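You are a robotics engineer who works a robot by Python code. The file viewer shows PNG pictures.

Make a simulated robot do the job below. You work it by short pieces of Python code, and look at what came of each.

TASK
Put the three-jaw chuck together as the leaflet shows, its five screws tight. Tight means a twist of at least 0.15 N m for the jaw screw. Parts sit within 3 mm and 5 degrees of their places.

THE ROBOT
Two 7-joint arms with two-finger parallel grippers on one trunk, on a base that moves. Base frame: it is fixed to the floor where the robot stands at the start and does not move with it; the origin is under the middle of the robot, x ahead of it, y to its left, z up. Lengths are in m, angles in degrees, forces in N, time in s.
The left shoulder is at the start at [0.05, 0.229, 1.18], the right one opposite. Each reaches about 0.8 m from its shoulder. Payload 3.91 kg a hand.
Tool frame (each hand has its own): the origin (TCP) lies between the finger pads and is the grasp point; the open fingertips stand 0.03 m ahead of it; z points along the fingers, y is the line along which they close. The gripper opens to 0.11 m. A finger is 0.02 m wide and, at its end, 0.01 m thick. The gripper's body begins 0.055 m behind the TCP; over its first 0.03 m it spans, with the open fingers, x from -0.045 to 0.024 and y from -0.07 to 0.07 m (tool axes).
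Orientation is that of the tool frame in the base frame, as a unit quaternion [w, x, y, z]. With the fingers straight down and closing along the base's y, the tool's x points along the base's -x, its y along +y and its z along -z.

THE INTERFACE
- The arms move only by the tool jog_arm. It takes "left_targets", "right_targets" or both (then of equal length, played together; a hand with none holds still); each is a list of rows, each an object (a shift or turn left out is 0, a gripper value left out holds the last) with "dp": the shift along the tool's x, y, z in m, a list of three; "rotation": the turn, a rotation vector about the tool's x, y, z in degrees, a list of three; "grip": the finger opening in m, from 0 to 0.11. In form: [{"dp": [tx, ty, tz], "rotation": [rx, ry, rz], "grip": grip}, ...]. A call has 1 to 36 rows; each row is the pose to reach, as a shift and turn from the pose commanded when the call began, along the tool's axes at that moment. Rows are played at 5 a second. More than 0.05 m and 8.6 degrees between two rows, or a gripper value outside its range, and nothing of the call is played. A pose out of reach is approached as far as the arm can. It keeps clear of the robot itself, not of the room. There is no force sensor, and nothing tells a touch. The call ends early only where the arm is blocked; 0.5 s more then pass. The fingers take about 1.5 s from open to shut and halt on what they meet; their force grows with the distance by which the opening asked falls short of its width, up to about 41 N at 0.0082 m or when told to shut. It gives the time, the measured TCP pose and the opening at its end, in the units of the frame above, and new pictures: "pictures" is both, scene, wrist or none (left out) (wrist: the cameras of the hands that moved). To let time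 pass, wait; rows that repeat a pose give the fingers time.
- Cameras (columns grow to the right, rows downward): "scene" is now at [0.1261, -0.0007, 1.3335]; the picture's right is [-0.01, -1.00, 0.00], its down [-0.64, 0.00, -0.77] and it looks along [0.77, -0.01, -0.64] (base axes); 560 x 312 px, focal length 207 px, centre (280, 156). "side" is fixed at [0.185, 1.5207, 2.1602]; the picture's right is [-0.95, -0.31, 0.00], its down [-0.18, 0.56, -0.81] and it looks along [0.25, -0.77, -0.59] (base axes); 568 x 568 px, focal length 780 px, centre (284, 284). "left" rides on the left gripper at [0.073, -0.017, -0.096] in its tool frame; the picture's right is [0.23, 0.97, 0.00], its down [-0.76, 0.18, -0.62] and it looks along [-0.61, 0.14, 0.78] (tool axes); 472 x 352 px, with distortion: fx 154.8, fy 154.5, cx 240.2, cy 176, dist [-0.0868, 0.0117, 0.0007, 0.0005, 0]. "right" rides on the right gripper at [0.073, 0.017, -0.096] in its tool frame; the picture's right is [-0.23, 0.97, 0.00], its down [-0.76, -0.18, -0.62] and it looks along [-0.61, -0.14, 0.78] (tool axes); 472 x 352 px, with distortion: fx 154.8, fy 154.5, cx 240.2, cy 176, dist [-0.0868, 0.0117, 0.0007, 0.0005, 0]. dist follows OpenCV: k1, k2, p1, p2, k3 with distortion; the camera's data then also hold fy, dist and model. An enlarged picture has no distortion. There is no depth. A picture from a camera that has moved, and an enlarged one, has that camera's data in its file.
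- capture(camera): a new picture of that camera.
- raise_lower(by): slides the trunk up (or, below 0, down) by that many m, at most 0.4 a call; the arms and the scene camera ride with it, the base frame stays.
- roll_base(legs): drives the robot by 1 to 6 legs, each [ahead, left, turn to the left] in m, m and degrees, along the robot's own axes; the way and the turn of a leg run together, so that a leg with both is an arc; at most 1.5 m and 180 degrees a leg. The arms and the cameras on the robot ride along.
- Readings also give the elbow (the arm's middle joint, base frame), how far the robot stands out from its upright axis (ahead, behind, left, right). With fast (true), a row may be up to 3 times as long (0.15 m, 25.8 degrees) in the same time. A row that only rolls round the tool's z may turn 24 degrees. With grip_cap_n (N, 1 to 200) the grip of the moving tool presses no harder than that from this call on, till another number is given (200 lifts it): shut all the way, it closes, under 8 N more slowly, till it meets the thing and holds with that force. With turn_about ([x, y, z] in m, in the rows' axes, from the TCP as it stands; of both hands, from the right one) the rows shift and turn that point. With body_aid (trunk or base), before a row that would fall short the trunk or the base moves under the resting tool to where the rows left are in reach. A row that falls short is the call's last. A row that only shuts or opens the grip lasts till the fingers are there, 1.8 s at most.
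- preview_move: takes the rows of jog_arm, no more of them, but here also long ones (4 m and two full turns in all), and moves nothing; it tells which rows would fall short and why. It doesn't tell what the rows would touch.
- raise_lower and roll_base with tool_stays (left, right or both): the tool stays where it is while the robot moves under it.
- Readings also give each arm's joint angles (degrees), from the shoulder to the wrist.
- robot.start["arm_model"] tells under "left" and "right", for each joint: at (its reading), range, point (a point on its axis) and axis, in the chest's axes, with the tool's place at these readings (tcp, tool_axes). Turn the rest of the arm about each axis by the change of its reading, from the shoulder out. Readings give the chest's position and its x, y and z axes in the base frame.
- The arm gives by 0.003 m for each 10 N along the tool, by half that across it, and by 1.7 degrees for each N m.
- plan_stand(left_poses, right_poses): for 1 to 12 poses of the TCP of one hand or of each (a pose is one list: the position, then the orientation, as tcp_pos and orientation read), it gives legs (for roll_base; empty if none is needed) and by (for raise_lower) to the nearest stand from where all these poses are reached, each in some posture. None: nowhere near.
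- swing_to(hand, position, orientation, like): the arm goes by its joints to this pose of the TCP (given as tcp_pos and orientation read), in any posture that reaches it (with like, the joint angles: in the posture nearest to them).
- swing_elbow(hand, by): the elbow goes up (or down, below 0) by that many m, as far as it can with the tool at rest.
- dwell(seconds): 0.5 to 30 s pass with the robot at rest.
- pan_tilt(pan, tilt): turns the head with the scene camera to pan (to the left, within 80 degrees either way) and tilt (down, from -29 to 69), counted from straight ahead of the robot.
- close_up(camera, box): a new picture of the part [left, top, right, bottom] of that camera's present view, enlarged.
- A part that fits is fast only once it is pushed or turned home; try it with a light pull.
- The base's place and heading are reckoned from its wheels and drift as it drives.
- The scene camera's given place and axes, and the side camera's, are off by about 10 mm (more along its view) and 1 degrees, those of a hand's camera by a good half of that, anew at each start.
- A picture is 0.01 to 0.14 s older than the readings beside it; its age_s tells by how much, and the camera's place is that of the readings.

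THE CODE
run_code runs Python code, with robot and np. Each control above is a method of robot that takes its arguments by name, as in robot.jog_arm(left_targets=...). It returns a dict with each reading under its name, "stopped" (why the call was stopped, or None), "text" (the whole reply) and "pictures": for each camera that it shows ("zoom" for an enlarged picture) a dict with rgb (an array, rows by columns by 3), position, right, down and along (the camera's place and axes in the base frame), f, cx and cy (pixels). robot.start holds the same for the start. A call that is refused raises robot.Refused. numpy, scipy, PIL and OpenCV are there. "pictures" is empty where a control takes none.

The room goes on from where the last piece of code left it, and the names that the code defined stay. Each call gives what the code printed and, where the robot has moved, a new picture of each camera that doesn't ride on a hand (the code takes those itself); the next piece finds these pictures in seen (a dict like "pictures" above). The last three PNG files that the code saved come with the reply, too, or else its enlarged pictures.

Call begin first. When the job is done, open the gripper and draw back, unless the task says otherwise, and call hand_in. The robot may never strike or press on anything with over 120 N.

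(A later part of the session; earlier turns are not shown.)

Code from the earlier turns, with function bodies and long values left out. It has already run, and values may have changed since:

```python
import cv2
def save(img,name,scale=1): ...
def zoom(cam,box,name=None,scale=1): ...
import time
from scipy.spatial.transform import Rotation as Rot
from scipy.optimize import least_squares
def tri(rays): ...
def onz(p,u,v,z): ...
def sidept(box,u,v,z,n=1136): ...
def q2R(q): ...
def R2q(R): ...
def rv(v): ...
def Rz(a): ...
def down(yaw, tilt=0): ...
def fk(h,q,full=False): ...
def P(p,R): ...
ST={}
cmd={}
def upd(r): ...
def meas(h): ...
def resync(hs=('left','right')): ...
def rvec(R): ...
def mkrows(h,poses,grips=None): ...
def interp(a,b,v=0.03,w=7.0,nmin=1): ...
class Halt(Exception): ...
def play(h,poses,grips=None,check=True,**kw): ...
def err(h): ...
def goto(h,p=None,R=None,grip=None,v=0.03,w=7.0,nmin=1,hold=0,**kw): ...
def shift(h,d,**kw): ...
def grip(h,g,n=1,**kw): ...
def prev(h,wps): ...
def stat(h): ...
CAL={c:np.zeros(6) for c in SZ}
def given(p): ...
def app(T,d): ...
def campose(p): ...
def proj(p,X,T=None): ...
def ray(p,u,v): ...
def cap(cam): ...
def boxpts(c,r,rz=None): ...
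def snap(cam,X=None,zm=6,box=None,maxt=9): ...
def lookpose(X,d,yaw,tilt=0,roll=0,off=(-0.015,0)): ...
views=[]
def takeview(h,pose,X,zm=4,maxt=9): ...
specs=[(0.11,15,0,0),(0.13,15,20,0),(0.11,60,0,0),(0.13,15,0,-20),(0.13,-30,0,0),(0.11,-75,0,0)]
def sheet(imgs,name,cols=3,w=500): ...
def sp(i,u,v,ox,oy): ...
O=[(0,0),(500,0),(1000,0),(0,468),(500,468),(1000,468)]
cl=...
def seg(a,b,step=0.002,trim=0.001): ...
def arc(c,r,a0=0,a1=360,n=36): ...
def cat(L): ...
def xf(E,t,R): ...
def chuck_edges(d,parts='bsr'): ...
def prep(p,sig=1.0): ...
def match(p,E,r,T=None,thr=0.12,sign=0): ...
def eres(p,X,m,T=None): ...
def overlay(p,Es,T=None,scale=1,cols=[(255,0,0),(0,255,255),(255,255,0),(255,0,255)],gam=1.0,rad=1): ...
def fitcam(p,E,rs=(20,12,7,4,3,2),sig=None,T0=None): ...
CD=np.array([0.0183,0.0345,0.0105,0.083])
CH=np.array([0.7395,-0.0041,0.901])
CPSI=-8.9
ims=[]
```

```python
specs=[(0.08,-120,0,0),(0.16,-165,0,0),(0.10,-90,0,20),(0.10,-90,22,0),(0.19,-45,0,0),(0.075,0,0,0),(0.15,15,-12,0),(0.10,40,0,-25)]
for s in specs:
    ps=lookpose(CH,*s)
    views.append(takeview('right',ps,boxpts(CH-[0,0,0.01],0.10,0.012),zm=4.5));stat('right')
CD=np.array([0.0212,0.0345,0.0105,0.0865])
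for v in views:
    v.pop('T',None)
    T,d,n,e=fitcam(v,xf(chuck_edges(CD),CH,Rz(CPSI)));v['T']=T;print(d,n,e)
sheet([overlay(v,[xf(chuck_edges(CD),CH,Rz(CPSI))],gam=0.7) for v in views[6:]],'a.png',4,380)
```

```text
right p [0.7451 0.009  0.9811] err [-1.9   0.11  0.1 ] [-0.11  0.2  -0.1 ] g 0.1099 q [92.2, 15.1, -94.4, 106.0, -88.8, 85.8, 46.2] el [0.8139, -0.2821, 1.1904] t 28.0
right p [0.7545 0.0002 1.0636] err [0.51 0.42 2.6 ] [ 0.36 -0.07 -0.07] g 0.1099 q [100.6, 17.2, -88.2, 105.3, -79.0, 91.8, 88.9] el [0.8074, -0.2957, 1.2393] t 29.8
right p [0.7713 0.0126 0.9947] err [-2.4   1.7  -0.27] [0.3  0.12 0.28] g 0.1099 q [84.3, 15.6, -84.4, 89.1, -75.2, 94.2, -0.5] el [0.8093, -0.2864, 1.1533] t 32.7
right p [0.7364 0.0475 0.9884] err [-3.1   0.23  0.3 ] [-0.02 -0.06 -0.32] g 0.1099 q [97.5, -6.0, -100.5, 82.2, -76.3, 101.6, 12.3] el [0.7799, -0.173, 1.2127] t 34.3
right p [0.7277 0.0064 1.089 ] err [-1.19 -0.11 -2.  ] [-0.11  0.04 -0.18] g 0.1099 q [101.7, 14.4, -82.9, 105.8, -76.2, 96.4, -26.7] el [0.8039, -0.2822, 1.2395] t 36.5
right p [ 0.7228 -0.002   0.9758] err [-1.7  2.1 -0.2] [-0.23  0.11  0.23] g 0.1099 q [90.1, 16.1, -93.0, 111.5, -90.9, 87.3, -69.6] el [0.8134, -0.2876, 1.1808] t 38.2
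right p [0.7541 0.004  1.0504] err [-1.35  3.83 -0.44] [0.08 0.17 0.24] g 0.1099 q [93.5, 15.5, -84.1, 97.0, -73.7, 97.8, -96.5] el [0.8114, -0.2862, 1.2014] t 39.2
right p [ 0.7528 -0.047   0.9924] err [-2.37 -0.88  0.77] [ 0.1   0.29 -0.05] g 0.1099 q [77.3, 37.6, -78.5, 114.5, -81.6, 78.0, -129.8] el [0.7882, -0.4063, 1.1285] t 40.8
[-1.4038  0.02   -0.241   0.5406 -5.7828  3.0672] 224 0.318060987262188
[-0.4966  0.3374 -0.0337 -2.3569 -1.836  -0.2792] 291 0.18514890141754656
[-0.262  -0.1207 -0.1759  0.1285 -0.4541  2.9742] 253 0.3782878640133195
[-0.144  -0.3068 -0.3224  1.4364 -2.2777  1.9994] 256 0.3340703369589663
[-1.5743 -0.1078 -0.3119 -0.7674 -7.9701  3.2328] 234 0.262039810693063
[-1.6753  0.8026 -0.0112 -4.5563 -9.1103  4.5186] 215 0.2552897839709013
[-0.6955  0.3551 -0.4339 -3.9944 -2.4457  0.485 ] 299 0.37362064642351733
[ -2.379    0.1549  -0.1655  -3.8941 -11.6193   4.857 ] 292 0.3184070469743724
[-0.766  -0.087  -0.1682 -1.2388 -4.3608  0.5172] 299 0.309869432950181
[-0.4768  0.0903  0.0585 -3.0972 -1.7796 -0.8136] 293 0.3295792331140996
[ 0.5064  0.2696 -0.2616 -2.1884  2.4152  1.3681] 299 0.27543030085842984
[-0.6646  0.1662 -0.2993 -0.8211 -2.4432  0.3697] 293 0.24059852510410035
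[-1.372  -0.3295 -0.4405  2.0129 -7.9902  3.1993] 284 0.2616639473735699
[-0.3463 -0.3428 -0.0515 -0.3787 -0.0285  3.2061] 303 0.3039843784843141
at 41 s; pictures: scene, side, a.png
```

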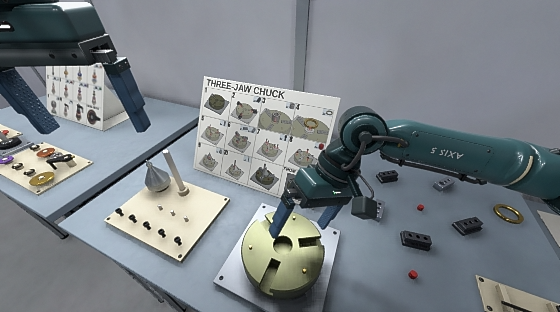

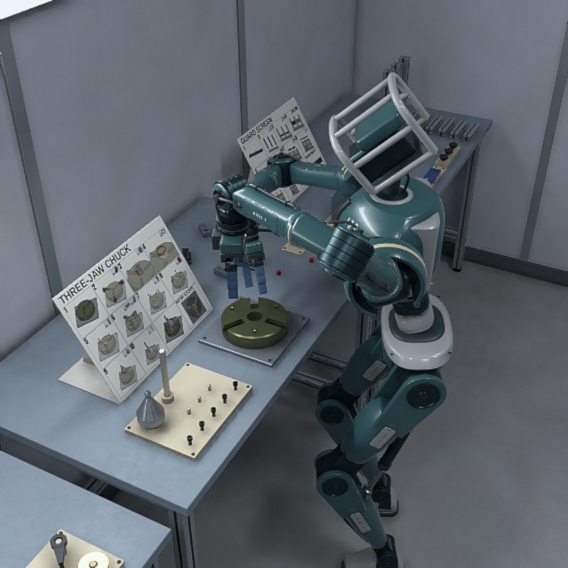

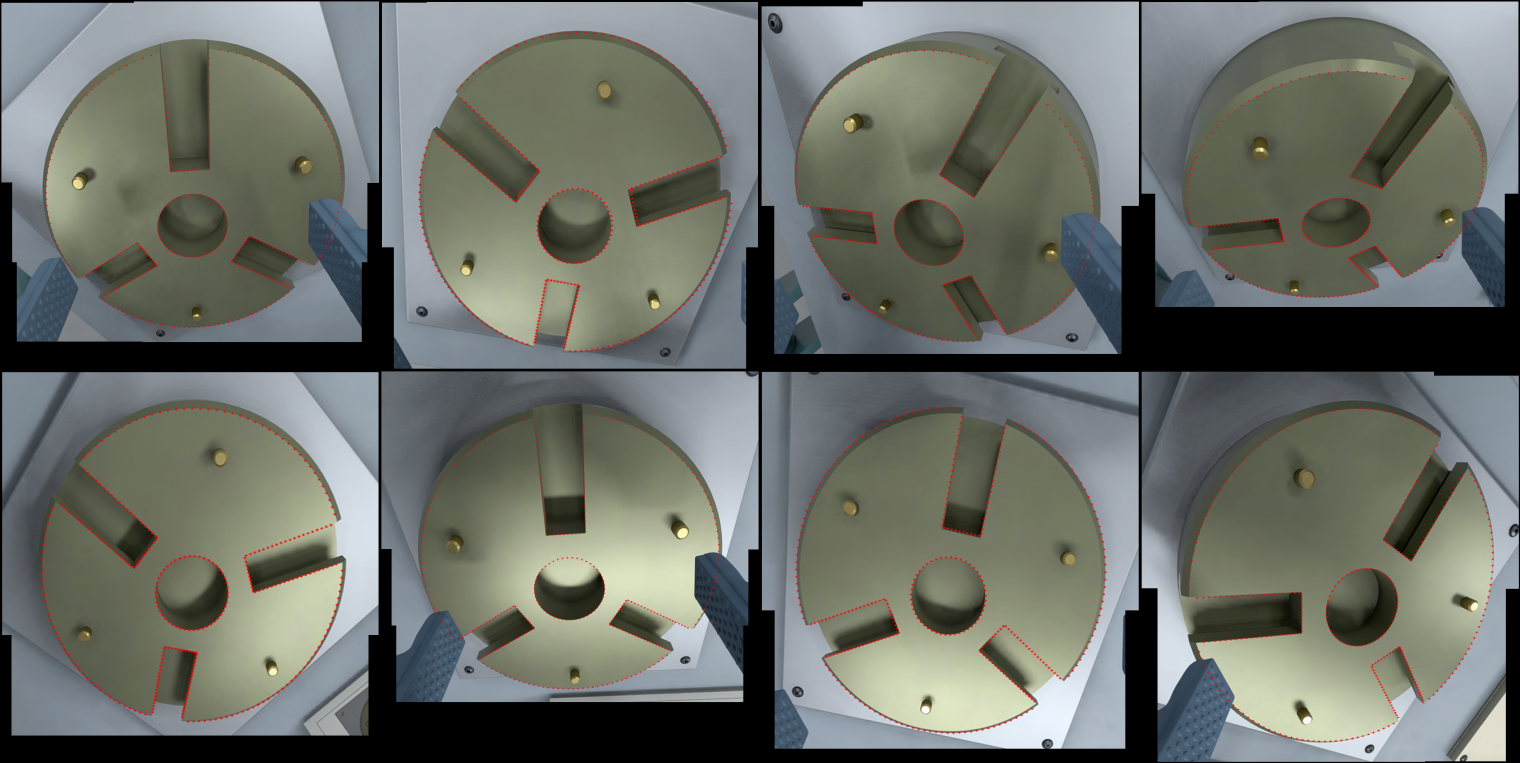

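```python
def inv(T): return -T[1].T@T[0],T[1].T
def mul(A,B): return A[0]+A[1]@B[0],A[1]@B[1]
def dpose(A,B): # B relative to A, in world axes: mm, deg
    return np.r_[(B[0]-A[0])*1000,rvec(B[1]@A[1].T)]
def stpose(st,h): return np.array(st[h+'_tcp_pos'],float),q2R(st[h+'_orientation'])
Ms=[mul(inv(stpose(v['st'],'right')),given(v)) for v in views]
print(np.array([m[0] for m in Ms]).mean(0),np.array([m[0] for m in Ms]).std(0))
NOM={'right':(np.array([m[0] for m in Ms]).mean(0),Rot.from_matrix([m[1] for m in Ms]).mean().as_matrix())}
print(NOM['right'][1].T)
def toolgiven(p): return mul(given(p),inv(NOM[p['cam']]))
def wapp(T,d): return T[0]+np.array(d[:3])/1000,rv(d[3:])@T[1]
from scipy.sparse import lil_matrix
def joint(views,h,x0,sched,sigp=1.5,sigr=0.2,fixd=False):
    # x: cal6, chuck xyz(mm) psi rx ry, dims4(mm), 6 per view
    N=len(views);x=x0.copy();TG=[toolgiven(v) for v in views]
    def cams(x): return [app(mul(wapp(TG[i],x[16+6*i:22+6*i]),NOM[h]),x[:6]) for i in range(N)]
    def E(x,parts): return xf(chuck_edges(x[12:16]/1000,parts),x[6:9]/1000,rv([x[10],x[11],0])@Rz(x[9]))
    for parts,r in sched:
        Ts=cams(x);ms=[match(v,E(x,parts),r,T) for v,T in zip(views,Ts)]
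        W=[None]
        def f(x):
            X=E(x,parts)[0];e=np.concatenate([eres(v,X,m,T) for v,m,T in zip(views,ms,cams(x))])
            s=max(0.3,r/5);e=np.sign(e)*np.sqrt(np.log1p((e/s)**2))*0.5
            return np.r_[e,x[:3]/1.0,x[3:6]/8,x[10:12]/0.3,(x[12:16]-x0[12:16])/(1e-3 if fixd else 3),(x[16:].reshape(-1,6)/([sigp]*3+[sigr]*3)).ravel()]
        s=least_squares(f,x,max_nfev=12,x_scale='jac');x=s.x
    X=E(x,parts)[0];print('med px',[round(float(np.median(abs(eres(v,X,m,T)))),2) for v,m,T in zip(views,ms,cams(x))])
    sd=np.sqrt(np.diag(np.linalg.inv(s.jac.T@s.jac)))
    for v,T in zip(views,cams(x)): v['T']=T
    return x,sd
x0=np.r_[np.zeros(6),CH*1000,CPSI,0,0,CD*1000,np.zeros(6*len(views))]
t0=time.time()
xr,sd=joint(views,'right',x0,[('bs',14),('bs',8),('bs',4),('bs',3),('bsr',2.5),('bsr',2)])
print(time.time()-t0);print(xr[:16]);print(sd[:16])
for i,v in enumerate(views):
    Tt=wapp(toolgiven(v),xr[16+6*i:22+6*i]);print(np.round(xr[16+6*i:22+6*i],2),np.round(dpose(v['cmd'],Tt),2))
```

```text
[ 0.0729  0.017  -0.0961] [0.0006 0.0009 0.0009]
[[-0.2267  0.974   0.0001]
 [-0.7614 -0.1772 -0.6236]
 [-0.6073 -0.1415  0.7818]]
med px [0.17, 0.12, 0.09, 0.15, 0.13, 0.09, 0.09, 0.06, 0.08, 0.07, 0.09, 0.09, 0.05, 0.1]
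16.894046783447266
[ -0.4993  -0.4155   0.3446  -0.5766  -1.3062   1.6161 740.0207  -5.7129 902.4002  -9.6541   0.027   -0.0497  21.2141  34.1167  10.6571  85.7934]
[0.0668 0.1782 0.1881 0.6603 1.3979 2.4915 0.5101 0.4775 1.8616 0.2499 0.0675 0.0649 0.2231 0.3585 0.1121 0.9008]
[ 0.25  0.08  0.16  0.03  0.18 -0.02] [-2.89  0.73 -1.12 -0.06  0.26 -0.1 ]
[-0.57 -1.21  0.73  0.08 -0.1  -0.02] [-1.97  0.57  0.9   0.15 -0.12 -0.15]
[ 0.38  0.26 -0.78 -0.07  0.02  0.  ] [-1.58  1.57  0.46  0.2   0.42  0.18]
[-1.16  0.97 -0.62 -0.07 -0.04  0.05] [-1.63  2.01 -0.16 -0.15  0.25  0.03]
[-0.15 -0.75 -0.47  0.19 -0.01 -0.07] [-2.43  1.07  0.12  0.05  0.17 -0.03]
[ 0.58  0.94 -0.61  0.03  0.13  0.02] [-1.75  1.18 -0.54 -0.01  0.36  0.06]
[-0.1  -0.18  0.44 -0.16  0.05  0.13] [-1.82  0.39 -0.44 -0.17  0.14  0.04]
[ 0.05 -0.05 -0.45  0.   -0.03  0.01] [-0.91  0.53  1.84  0.31 -0.05 -0.13]
[ 0.27 -0.15 -0.84  0.01  0.05  0.09] [-2.29  1.42 -0.22  0.11  0.25  0.32]
[-0.09 -0.26  0.84 -0.01 -0.05 -0.01] [-2.02  0.21  0.15 -0.17 -0.06 -0.25]
[ 0.21 -0.07  0.44  0.04 -0.01  0.  ] [-0.38  0.08 -1.24  0.    0.07 -0.16]
[ 0.21 -0.2   0.61  0.01 -0.15 -0.04] [-1.75  1.95 -0.96 -0.19 -0.02  0.19]
[-1.24  0.24  1.23 -0.02  0.12  0.02] [-2.23  1.89 -0.4   0.08  0.18  0.32]
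[ 1.41  0.39 -0.66 -0.1  -0.14 -0.2 ] [-2.41  0.19  0.41  0.08  0.24 -0.14]
at 41 s; pictures: none, as the robot has not moved
```

```python
CAL['right']=xr[:6].copy();CH=xr[6:9]/1000;CPSI=xr[9];CD=xr[12:16]/1000
dd=np.mean([dpose(v['cmd'],wapp(toolgiven(v),xr[16+6*i:22+6*i])) for i,v in enumerate(views)],0);print(dd)
cmd['right']=wapp(cmd['right'],dd)
def HE(h): return app(NOM[h],CAL[h])
goto('right',[0.74,-0.17,1.02],down(0));stat('right')
fv={}
for g in [0.11,0.06,0.02,0.0]:
    grip('right',g,2);gw=ST['right_grip_width']
    X=np.array([[x,s*(gw/2+y),z] for x in(-.014,.014) for y in (-0.003,0.016) for z in(0.0,0.036) for s in (-1,1)])
    T=meas('right');p=snap('right',X@T[1].T+T[0],6);p['T']=HE('right');p['gw']=gw;fv[g]=p;print(gw,p['rgb'].shape)
def fing(gw):
    L=[]
    for s in(-1,1):
        y0,y1=s*gw/2,s*(gw/2+0.01)
        L+=[seg([.01,y0,-0.0],[.01,y0,.03],.002,0),seg([-.01,y0,-0.0],[-.01,y0,.03],.002,0),seg([.01,y0,.03],[-.01,y0,.03],.002,0),seg([.01,y0,.03],[.01,y1,.03],.002,0),seg([.01,y1,.03],[.01,y1,0],.002,0)]
    return cat(L)
save(overlay(fv[0.11],[fing(fv[0.11]['gw'])],scale=1.3,gam=.7),'a.png')
save(overlay(fv[0.02],[fing(fv[0.02]['gw'])],scale=2,gam=.7),'b.png')
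save(overlay(fv[0.0],[fing(fv[0.0]['gw'])],scale=2,gam=.7),'c.png')
```

```text
[-1.8623  0.9856 -0.0855  0.0171  0.1483  0.0123]
right p [ 0.7388 -0.1721  1.0205] err [-1.2 -2.1  0.5] [ 0.   -0.23 -0.11] g 0.1099 q [88.3, 50.7, -81.3, 134.0, -86.0, 96.1, -81.2] el [0.7661, -0.4675, 1.1787] t 42.6
0.1099 (498, 1162, 3)
0.0606 (421, 751, 3)
0.0202 (367, 473, 3)
0.0 (351, 472, 3)
at 46 s; pictures: scene, side, a.png, b.png, c.png
```

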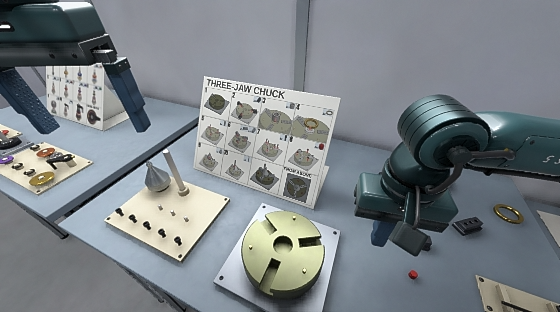

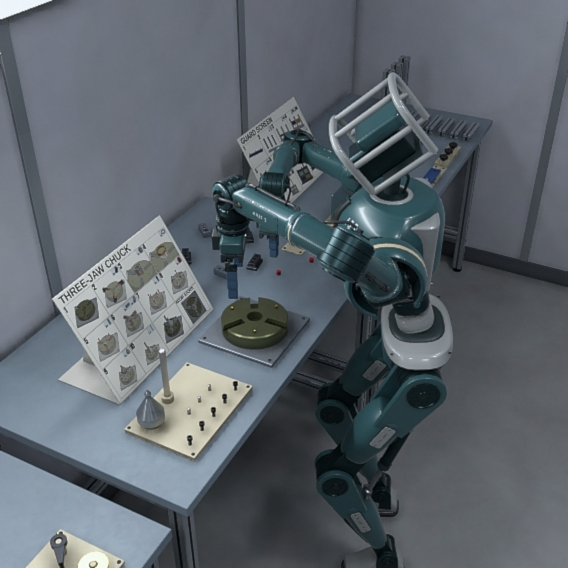

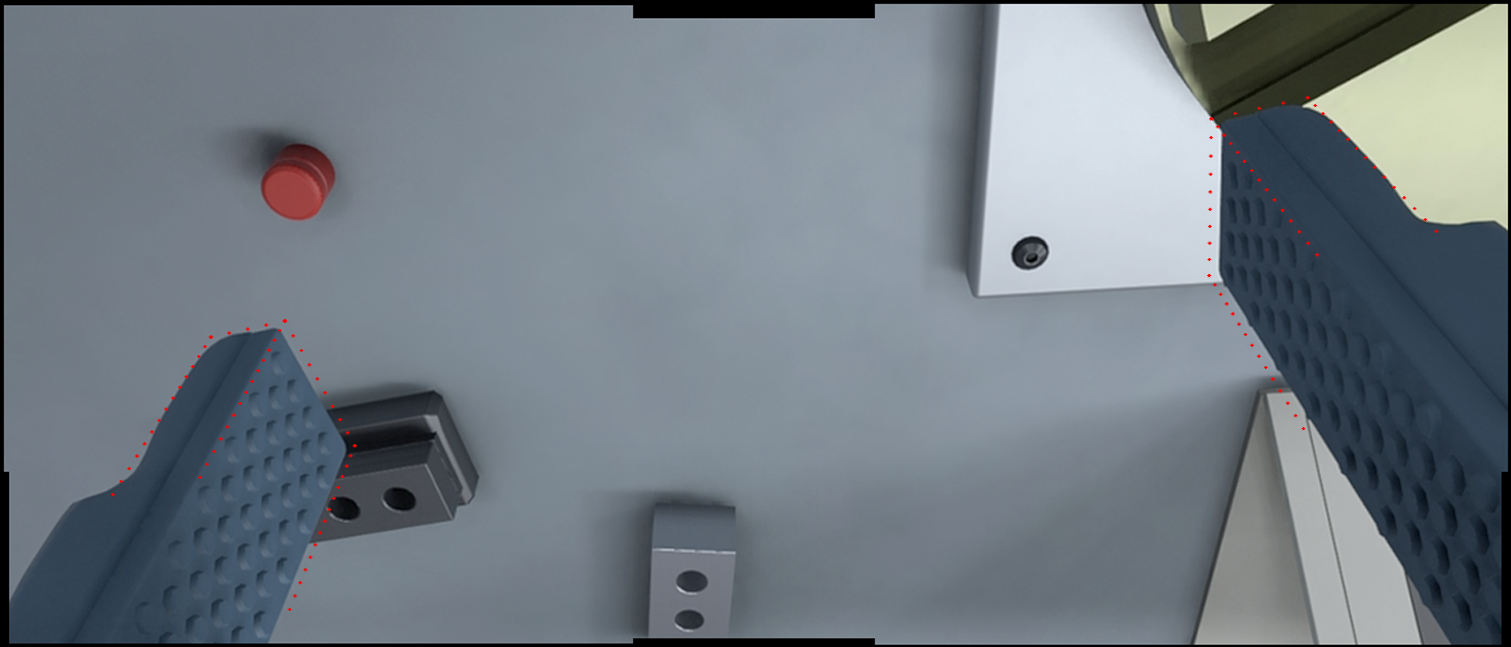

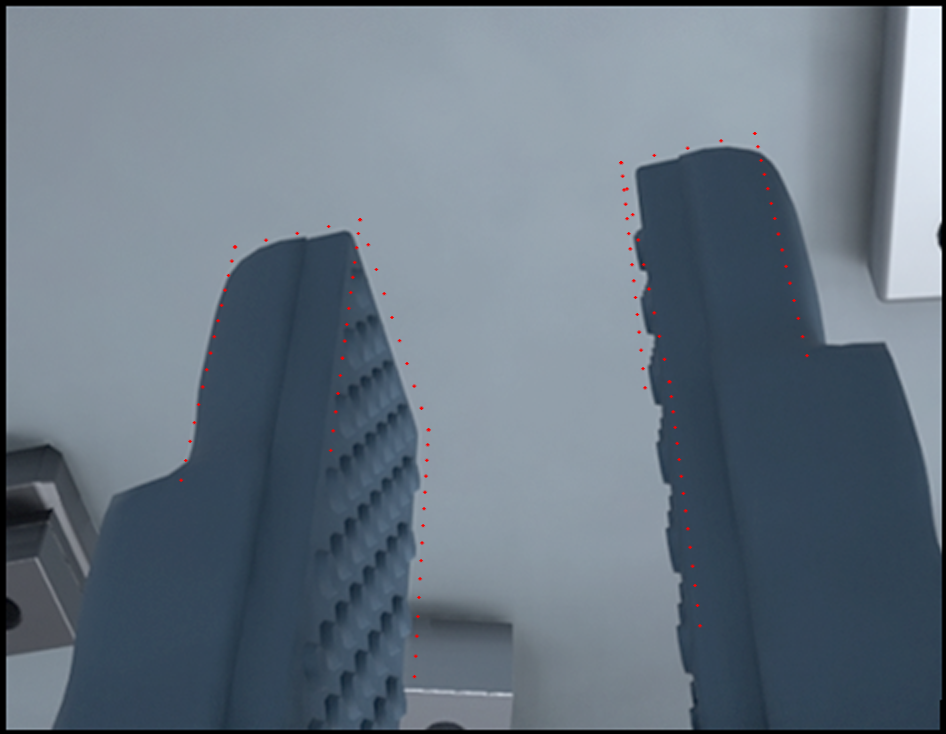

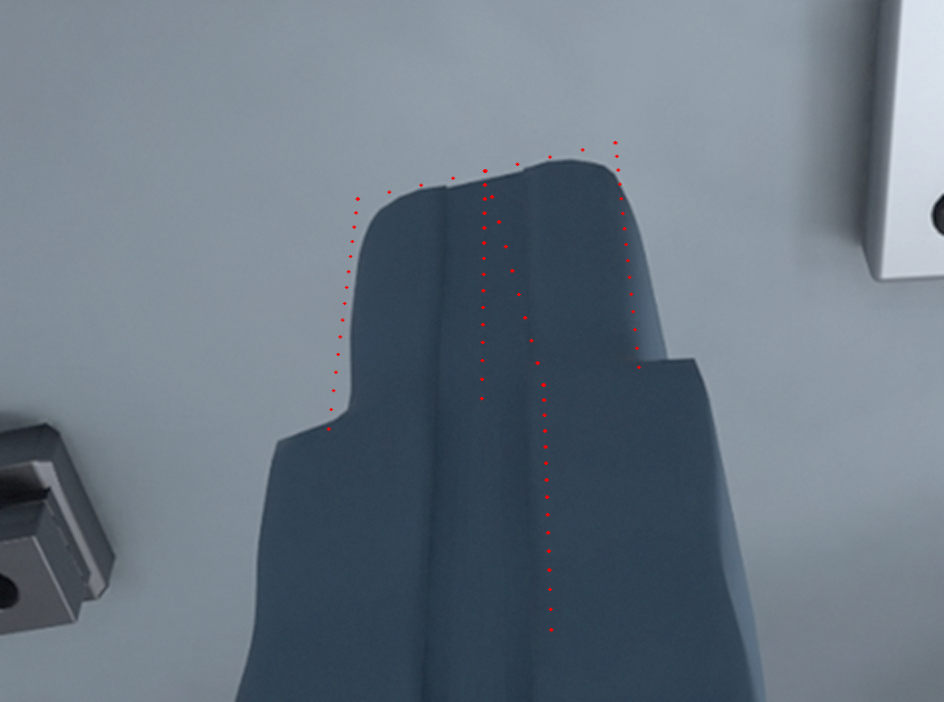

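```python
def ortho(p,c,size,z=None,res=0.0004,yaw=0,gam=0.7,grid=0.05,lab=True):
    # picture up = +x(yaw), picture left = +y
    z=c[2] if z is None else z
    sx,sy=(size,size) if np.isscalar(size) else size
    h,w=int(sx/res),int(sy/res);vv,uu=np.mgrid[:h,:w]
    R=Rz(yaw);X=np.stack([(h/2-vv-.5)*res,(w/2-uu-.5)*res,0*uu],-1).reshape(-1,3)@R.T+[c[0],c[1],z]
    uv=(proj(p,X)-0.5).reshape(h,w,2).astype(np.float32)
    im=cv2.remap(p['rgb'],uv[...,0],uv[...,1],cv2.INTER_CUBIC);im=(255*(im/255.)**gam).astype(np.uint8)
    if grid and yaw==0:
        for x in np.arange(np.ceil((c[0]-sx/2)/grid)*grid,c[0]+sx/2,grid):
            v=int(h/2-(x-c[0])/res);im[max(0,min(v,h-1)),::4]=(255,255,0)
            if lab: cv2.putText(im,'%.3f'%x,(2,v-2),0,0.4,(255,255,0),1)
        for y in np.arange(np.ceil((c[1]-sy/2)/grid)*grid,c[1]+sy/2,grid):
            u=int(w/2-(y-c[1])/res);im[::4,max(0,min(u,w-1))]=(255,255,0)
            if lab: cv2.putText(im,'%.3f'%y,(u+2,12),0,0.4,(255,255,0),1)
    return im
grip('right',0.11)
sv=[]
for p_,yaw in [([0.95,-0.30,1.06],13),([0.80,-0.36,1.08],13)]:
    goto('right',p_,down(yaw),hold=1);stat('right')
    sv.append(snap('right',box=[100,0,380,200],zm=4,maxt=12))
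save(ortho(sv[0],[0.99,-0.33,0.865],(0.32,0.42),res=0.00035),'a.png')
save(ortho(sv[1],[0.86,-0.33,0.865],(0.42,0.42),res=0.0004),'b.png')
```

```text
right p [ 0.9501 -0.2999  1.0613] err [0.1 0.1 1.3] [0.2  0.25 0.1 ] g 0.1096 q [90.6, 58.7, -78.6, 90.9, -89.3, 101.9, -145.3] el [0.7419, -0.5059, 1.1886] t 50.6
right p [ 0.7996 -0.3591  1.0775] err [-0.4  0.9 -2.5] [ 0.1   0.13 -0.03] g 0.1096 q [90.3, 85.5, -72.1, 124.9, -79.2, 104.8, -136.6] el [0.6229, -0.5905, 1.1893] t 52.3
at 52 s; pictures: scene, side, a.png, b.png
```

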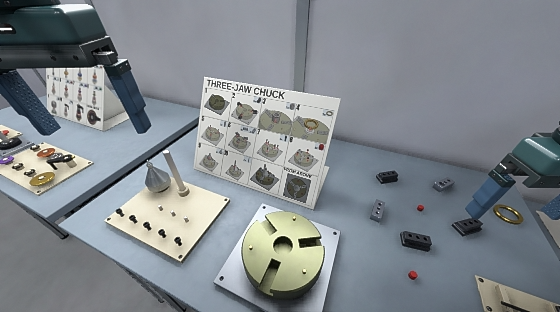

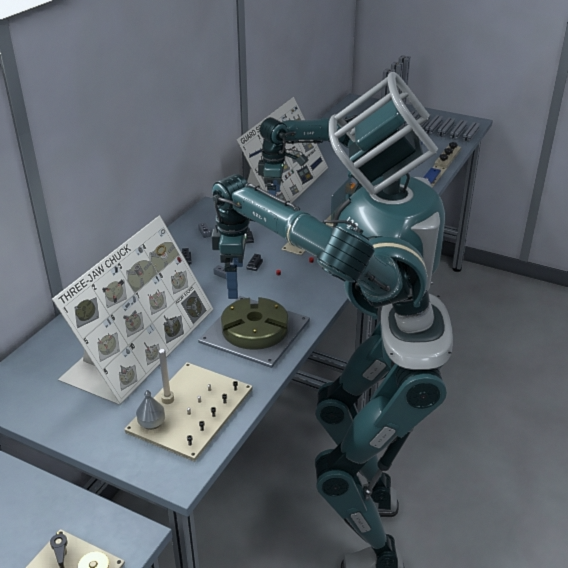

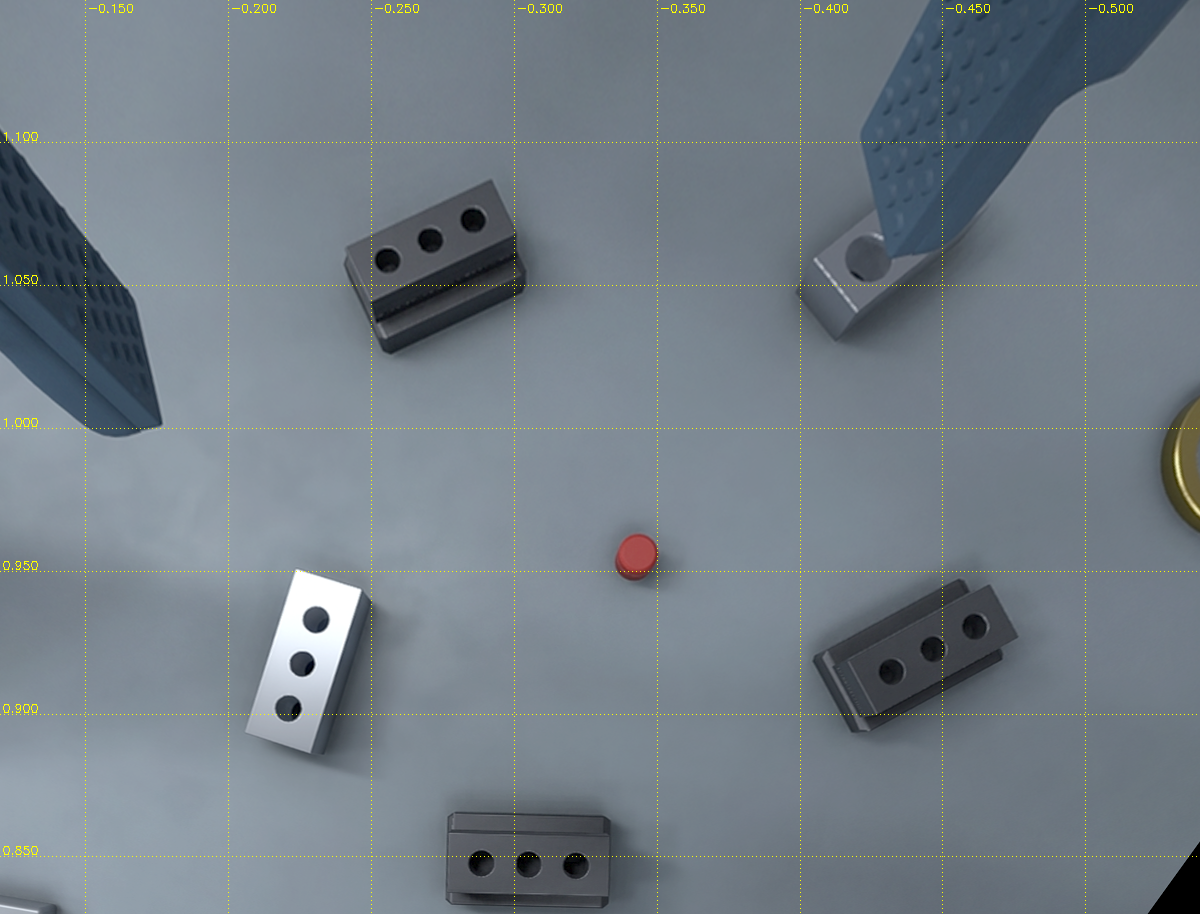

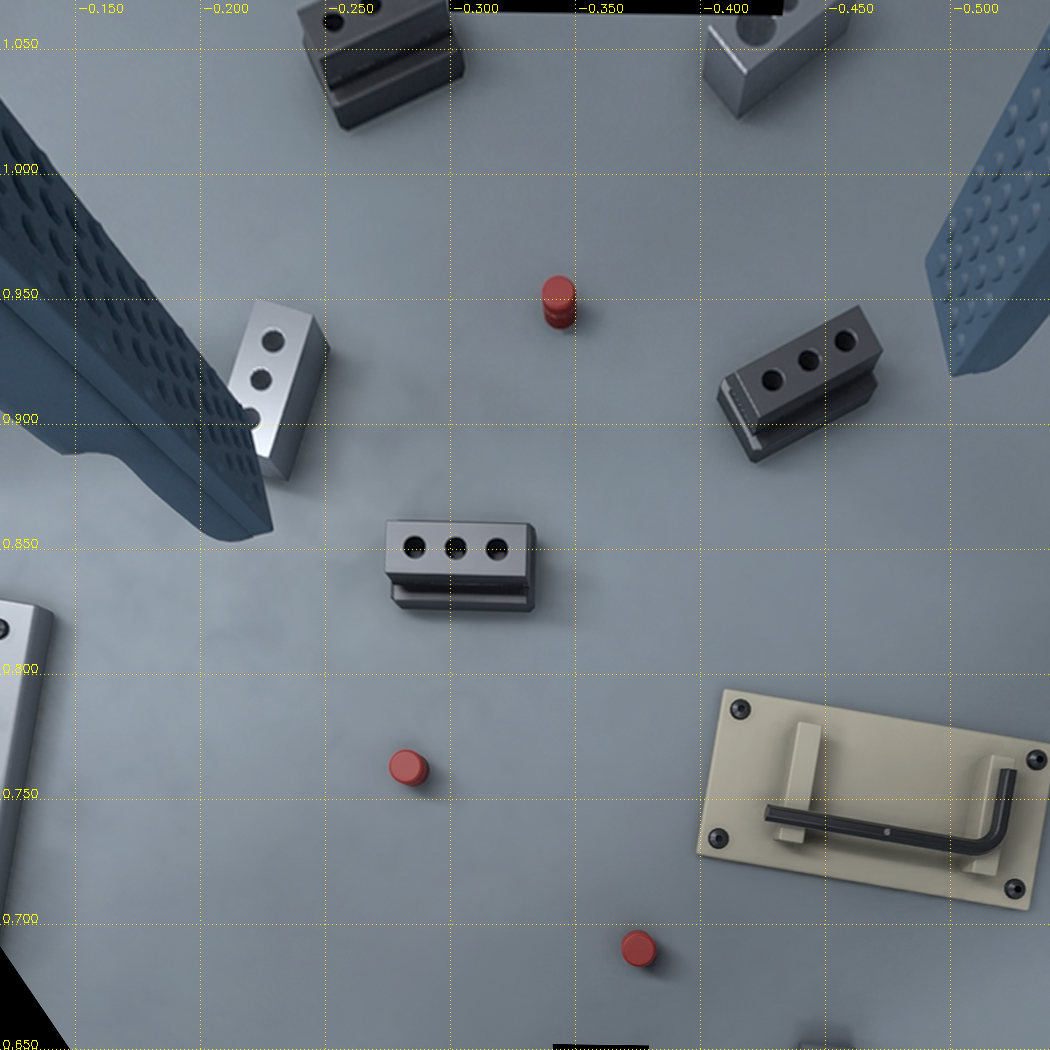

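```python
SC=np.array([0.8482,-0.3037,0.871])
cv_=[]
for s in [(0.07,13,0,0),(0.075,-45,15,0),(0.075,-90,0,0)]:
    cv_.append(takeview('right',lookpose(SC,*s),boxpts(SC-[0,0,0.012],0.036,0.013),zm=6));stat('right')
sheet([(255*(v['rgb']/255.)**.6).astype(np.uint8) for v in cv_],'a.png',2,750);print([v['rgb'].shape for v in cv_])
```

```text
right p [ 0.8343 -0.3056  0.9407] err [ 0.72  1.47 -0.3 ] [ 0.1   0.13 -0.03] g 0.1096 q [74.9, 73.9, -83.7, 120.0, -97.5, 85.1, -131.3] el [0.6779, -0.5599, 1.1616] t 54.0
right p [ 0.8241 -0.2804  0.9389] err [-0.13 -0.67 -0.66] [ 0.22  0.23 -0.06] g 0.1096 q [71.5, 66.0, -82.6, 128.3, -114.2, 95.1, -57.8] el [0.7059, -0.5359, 1.1409] t 56.1
right p [ 0.8477 -0.2891  0.9457] err [-0.5 -0.4 -0.3] [-0.08 -0.08 -0.08] g 0.1096 q [69.8, 69.2, -76.3, 117.2, -98.7, 88.6, -27.3] el [0.6935, -0.5444, 1.145] t 58.1
[(370, 472, 3), (351, 472, 3), (358, 472, 3)]
at 58 s; pictures: scene, side, a.png
```

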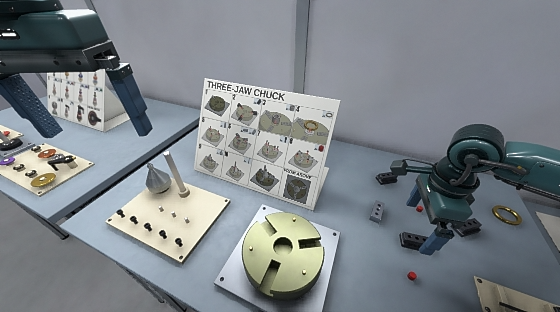

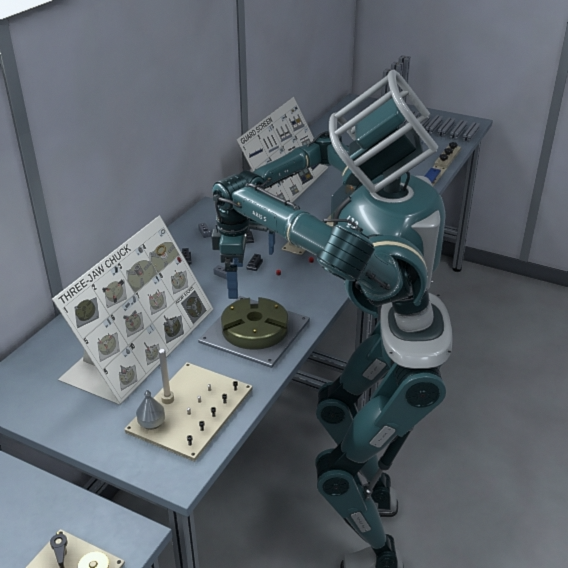

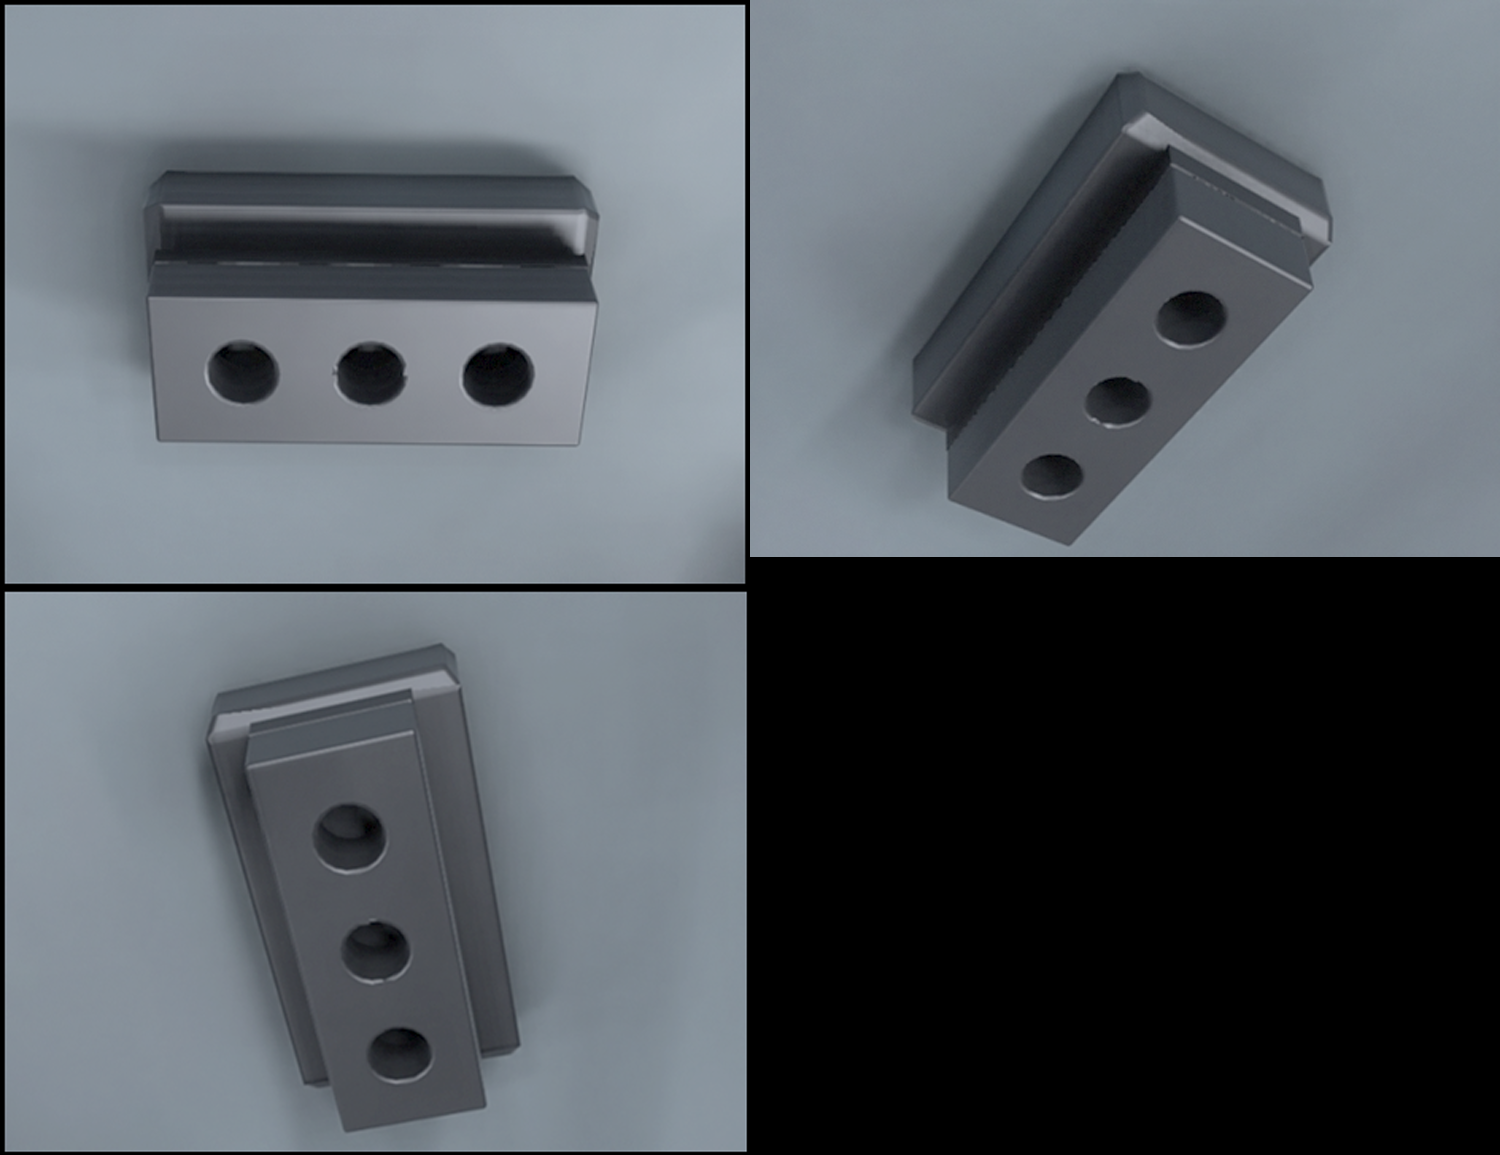

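```python
def rect(L,W,z=0,n=(24,10),tr=0.0015):
    a,b=L/2,W/2
    return cat([seg([-a,-b,z],[a,-b,z],n[0],tr),seg([a,-b,z],[a,b,z],n[1],tr),seg([a,b,z],[-a,b,z],n[0],tr),seg([-a,b,z],[-a,-b,z],n[1],tr)])
def block_edges(d):
    L,W,pt,r=d[:4];r2=d[4] if len(d)>4 else r
    return cat([rect(L,W),arc([-pt,0,0],r,n=16),arc([0,0,0],r,n=16),arc([pt,0,0],r2,n=16)])
def fitobj(vs,model,T0,d0=(),sigo=(5,5,5,0.01,0.01,5),sigd=None,sigc=(0.7,0.7,0.7,0.15,0.15,0.15),rs=(12,7,4,2.5,2),setT=False,verbose=True,**mk):
    d0=np.array(d0,float);nd=len(d0);N=len(vs);x=np.zeros(6+nd+6*N);T_=[campose(v) for v in vs]
    sg=np.r_[sigo,np.ones(nd)*1e-3 if sigd is None else np.ones(nd)*sigd,np.tile(sigc,N)]
    def E(x): return xf(model(d0+x[6:6+nd]/1000),*wapp(T0,x[:6]))
    def cams(x): return [wapp(T_[i],x[6+nd+6*i:12+nd+6*i]) for i in range(N)]
    free=sg>0.011
    def full(y):
        z=np.zeros_like(x);z[free]=y*sg[free];return z
    y=np.zeros(free.sum())
    for r in rs:
        Ex=E(full(y));ms=[match(v,Ex,r,T,**mk) for v,T in zip(vs,cams(full(y)))]
        def f(y):
            z=full(y);X=E(z)[0];e=np.concatenate([eres(v,X,m,T) for v,m,T in zip(vs,ms,cams(z))])
            s=max(0.4,r/4);return np.r_[np.sign(e)*np.sqrt(np.log1p((e/s)**2)),y]
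        y=least_squares(f,y,max_nfev=15).x
    x=full(y);X=E(x)[0];es=[eres(v,X,m,T) for v,m,T in zip(vs,ms,cams(x))]
    if verbose: print('  fit n',[len(e) for e in es],'/',len(X),'med px',[round(float(np.median(abs(e))),2) if len(e) else None for e in es],'d',np.round(x[:6],2))
    if setT:
        for v,T in zip(vs,cams(x)): v['T']=T
    return wapp(T0,x[:6]),d0+x[6:6+nd]/1000
T,d=fitobj(cv_,block_edges,(SC,Rz(89)),[0.055,0.0205,0.016,0.0043],sigd=2,setT=True);print(T[0],rvec(T[1]),d*1000)
SD=d;TC=T
sheet([overlay(v,[xf(block_edges(d),*T)],gam=.6,scale=1.6) for v in cv_],'a.png',2,750)
def loc(vs,clicks,T,scale=1,offs=None):
    x,e=tri([ray(vs[i],(uv[0]-(offs[i][0] if offs else 0))/scale,(uv[1]-(offs[i][1] if offs else 0))/scale) for i,uv in clicks.items()]);return np.round((x-T[0])@T[1]*1000,2),np.round(np.array(e)*1000,2)
O=[(0,0),(750,0),(0,587)];s=750/472
for nm,c in {'bottom corner':{0:(573,177),1:(1118,75),2:(216,694)},'flange top':{0:(584,209),1:(1124,134),2:(216,741)},'bot2':{1:(1321,178),2:(441,644)},'tongue low':{0:(587,266),1:(1171,164),2:(251,735)},'neck':{0:(585,256),1:(1169,147),2:(251,724)}}.items(): print(nm,loc(cv_,c,T,s,O))
v=views[9];print(v['rgb'].shape)
save(overlay(v,[xf(chuck_edges(CD),CH,Rz(CPSI))],gam=.6,scale=1.6)[:700,500:],'b.png')
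```

```text
fit n [116, 63, 116] / 116 med px [0.16, 0.11, 0.49] d [ 1.34  0.36  1.92  0.    0.   -0.62]
[ 0.8495 -0.3033  0.8729] [ 0.     0.    88.381] [54.9787 20.805  16.1581  4.3918]
bottom corner (array([ 25.76,  17.12, -22.15]), array([0.94, 4.4 , 3.88]))
flange top (array([ 25.  ,  17.14, -10.13]), array([1.69, 3.93, 3.27]))
bot2 (array([ 26.29, -13.92, -22.17]), array([3.11, 3.11]))
tongue low (array([26.01, 11.66, -6.57]), array([1.11, 3.58, 3.  ]))
neck (array([26.21, 11.7 , -9.64]), array([1.04, 3.6 , 3.02]))
(609, 750, 3)
at 58 s; pictures: a.png, b.png
```

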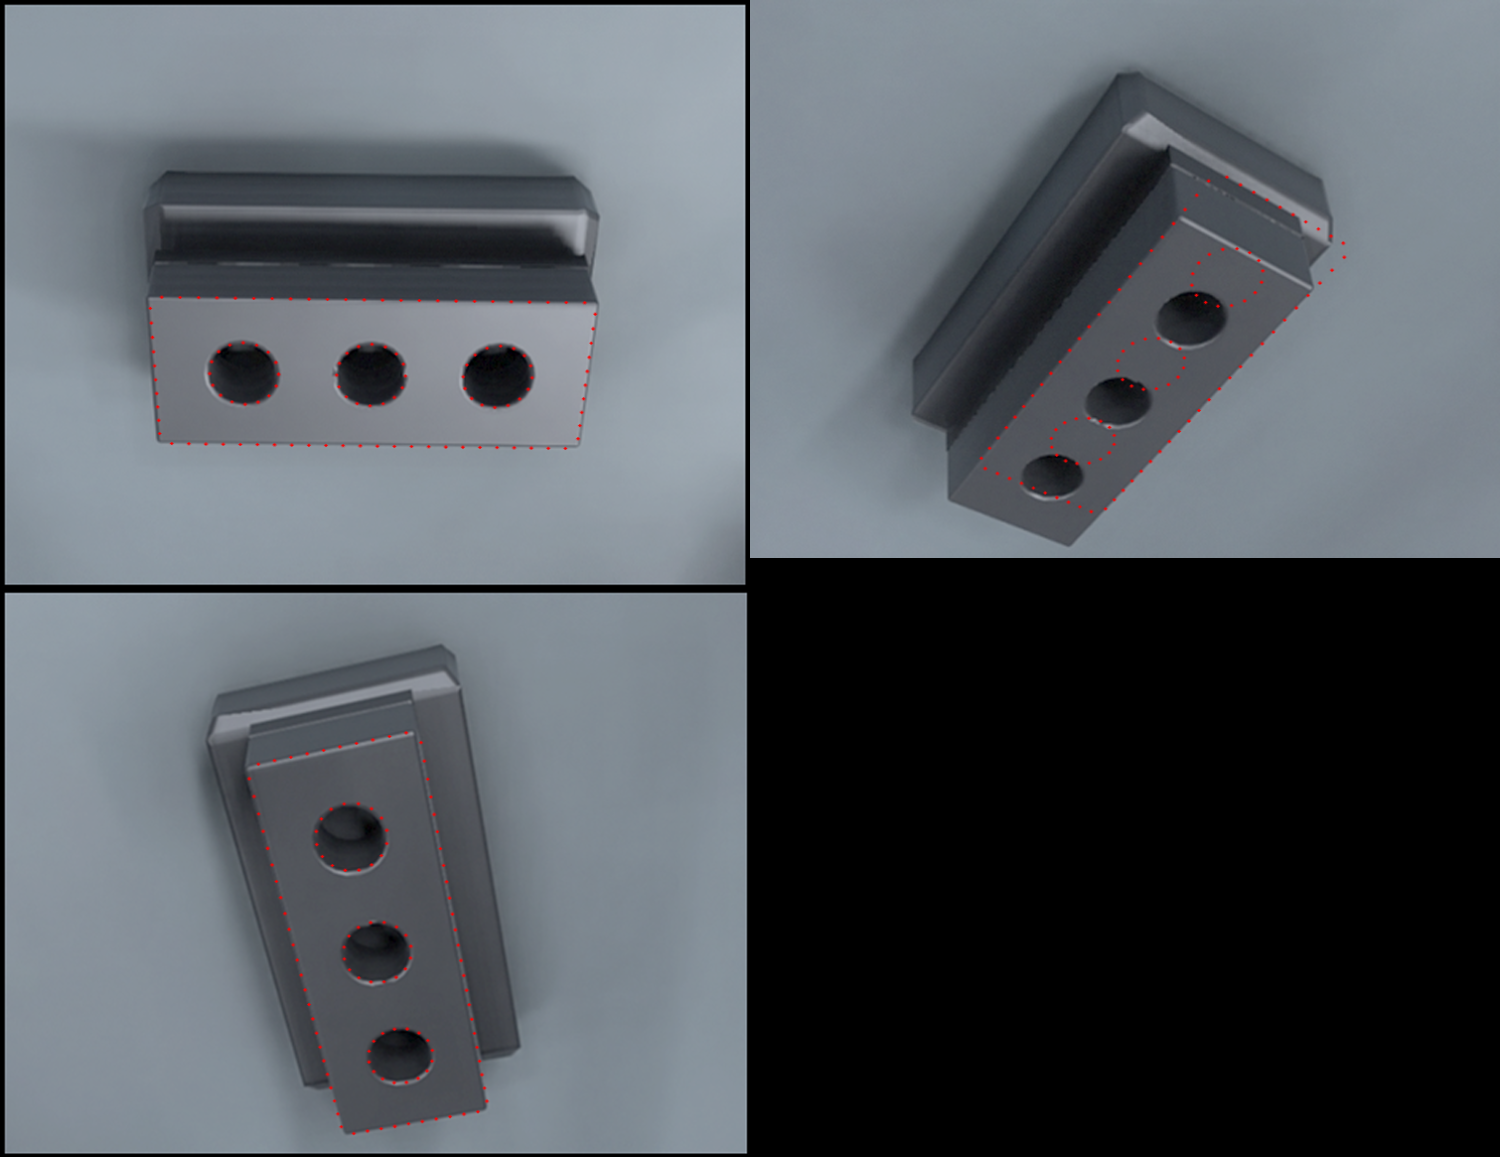

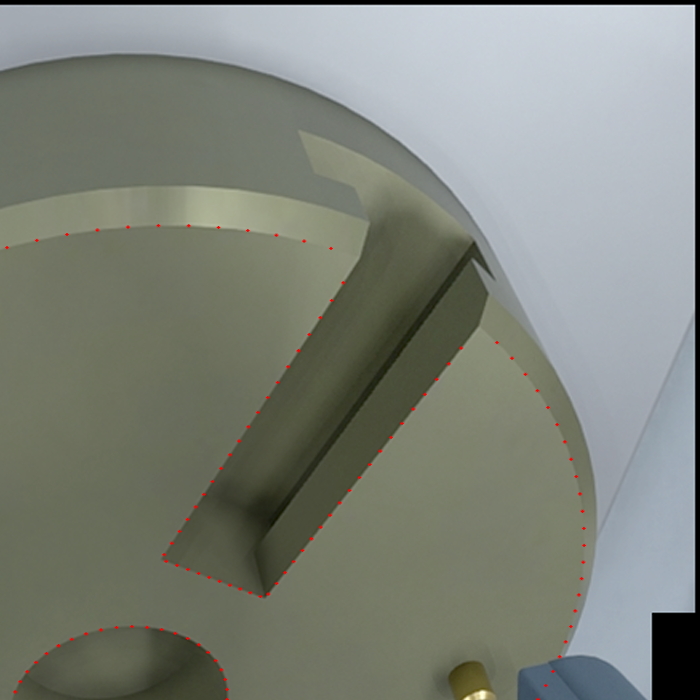

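```python
for v in cv_:
    print(np.round(dpose(stpose(v['st'],'right'),toolgiven(v)),2),v['age_s'],v['st']['chest position'],v['st']['robot x, y, heading'],v['f'],v['cx'],v['cy'])
    v.pop('T',None)
for nm,c in {'h0':{0:(498,375),1:(1191,319),2:(350,839)},'h1':{0:(370,374),1:(1118,402),2:(376,952)},'h2':{0:(242,373),1:(1052,477),2:(400,1055)}}.items(): print(nm,loc(cv_,c,(np.zeros(3),np.eye(3)),s,O))
for v in cv_:
    print(toolgiven(v)[0],v['cmd'][0],campose(v)[0])
```

```text
[ 1.93 -0.94  0.61 -0.08  0.12 -0.2 ] 0.047 [0.391, -0.0975, 1.1847] [0.3903, -0.0991, 15.1] 900.6 212.7 402.3
[ 0.42 -0.51  1.12 -0.05 -0.01  0.12] 0.036 [0.3912, -0.0974, 1.1847] [0.3903, -0.0991, 15.1] 894.9 209.4 413.8
[ 1.59 -0.26 -0.09  0.07 -0.01 -0.03] 0.04 [0.3912, -0.0976, 1.1869] [0.3903, -0.0991, 15.1] 902.1 217.8622584943371 396.7597268487675
h0 (array([ 848.22, -288.53,  876.09]), array([0.22, 0.7 , 0.55]))
h1 (array([ 847.85, -304.39,  875.98]), array([0.15, 0.73, 0.61]))
h2 (array([ 847.46, -320.35,  876.  ]), array([0.17, 0.8 , 0.66]))
[ 0.8362 -0.3065  0.9413] [ 0.8336 -0.3071  0.941 ] [ 0.7618 -0.3067  1.0356]
[ 0.8245 -0.2809  0.94  ] [ 0.8242 -0.2797  0.9396] [ 0.7693 -0.2025  1.0124]
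[ 0.8493 -0.2894  0.9456] [ 0.8482 -0.2887  0.946 ] [ 0.8657 -0.2164  1.0396]
at 58 s; pictures: none, as the robot has not moved
```

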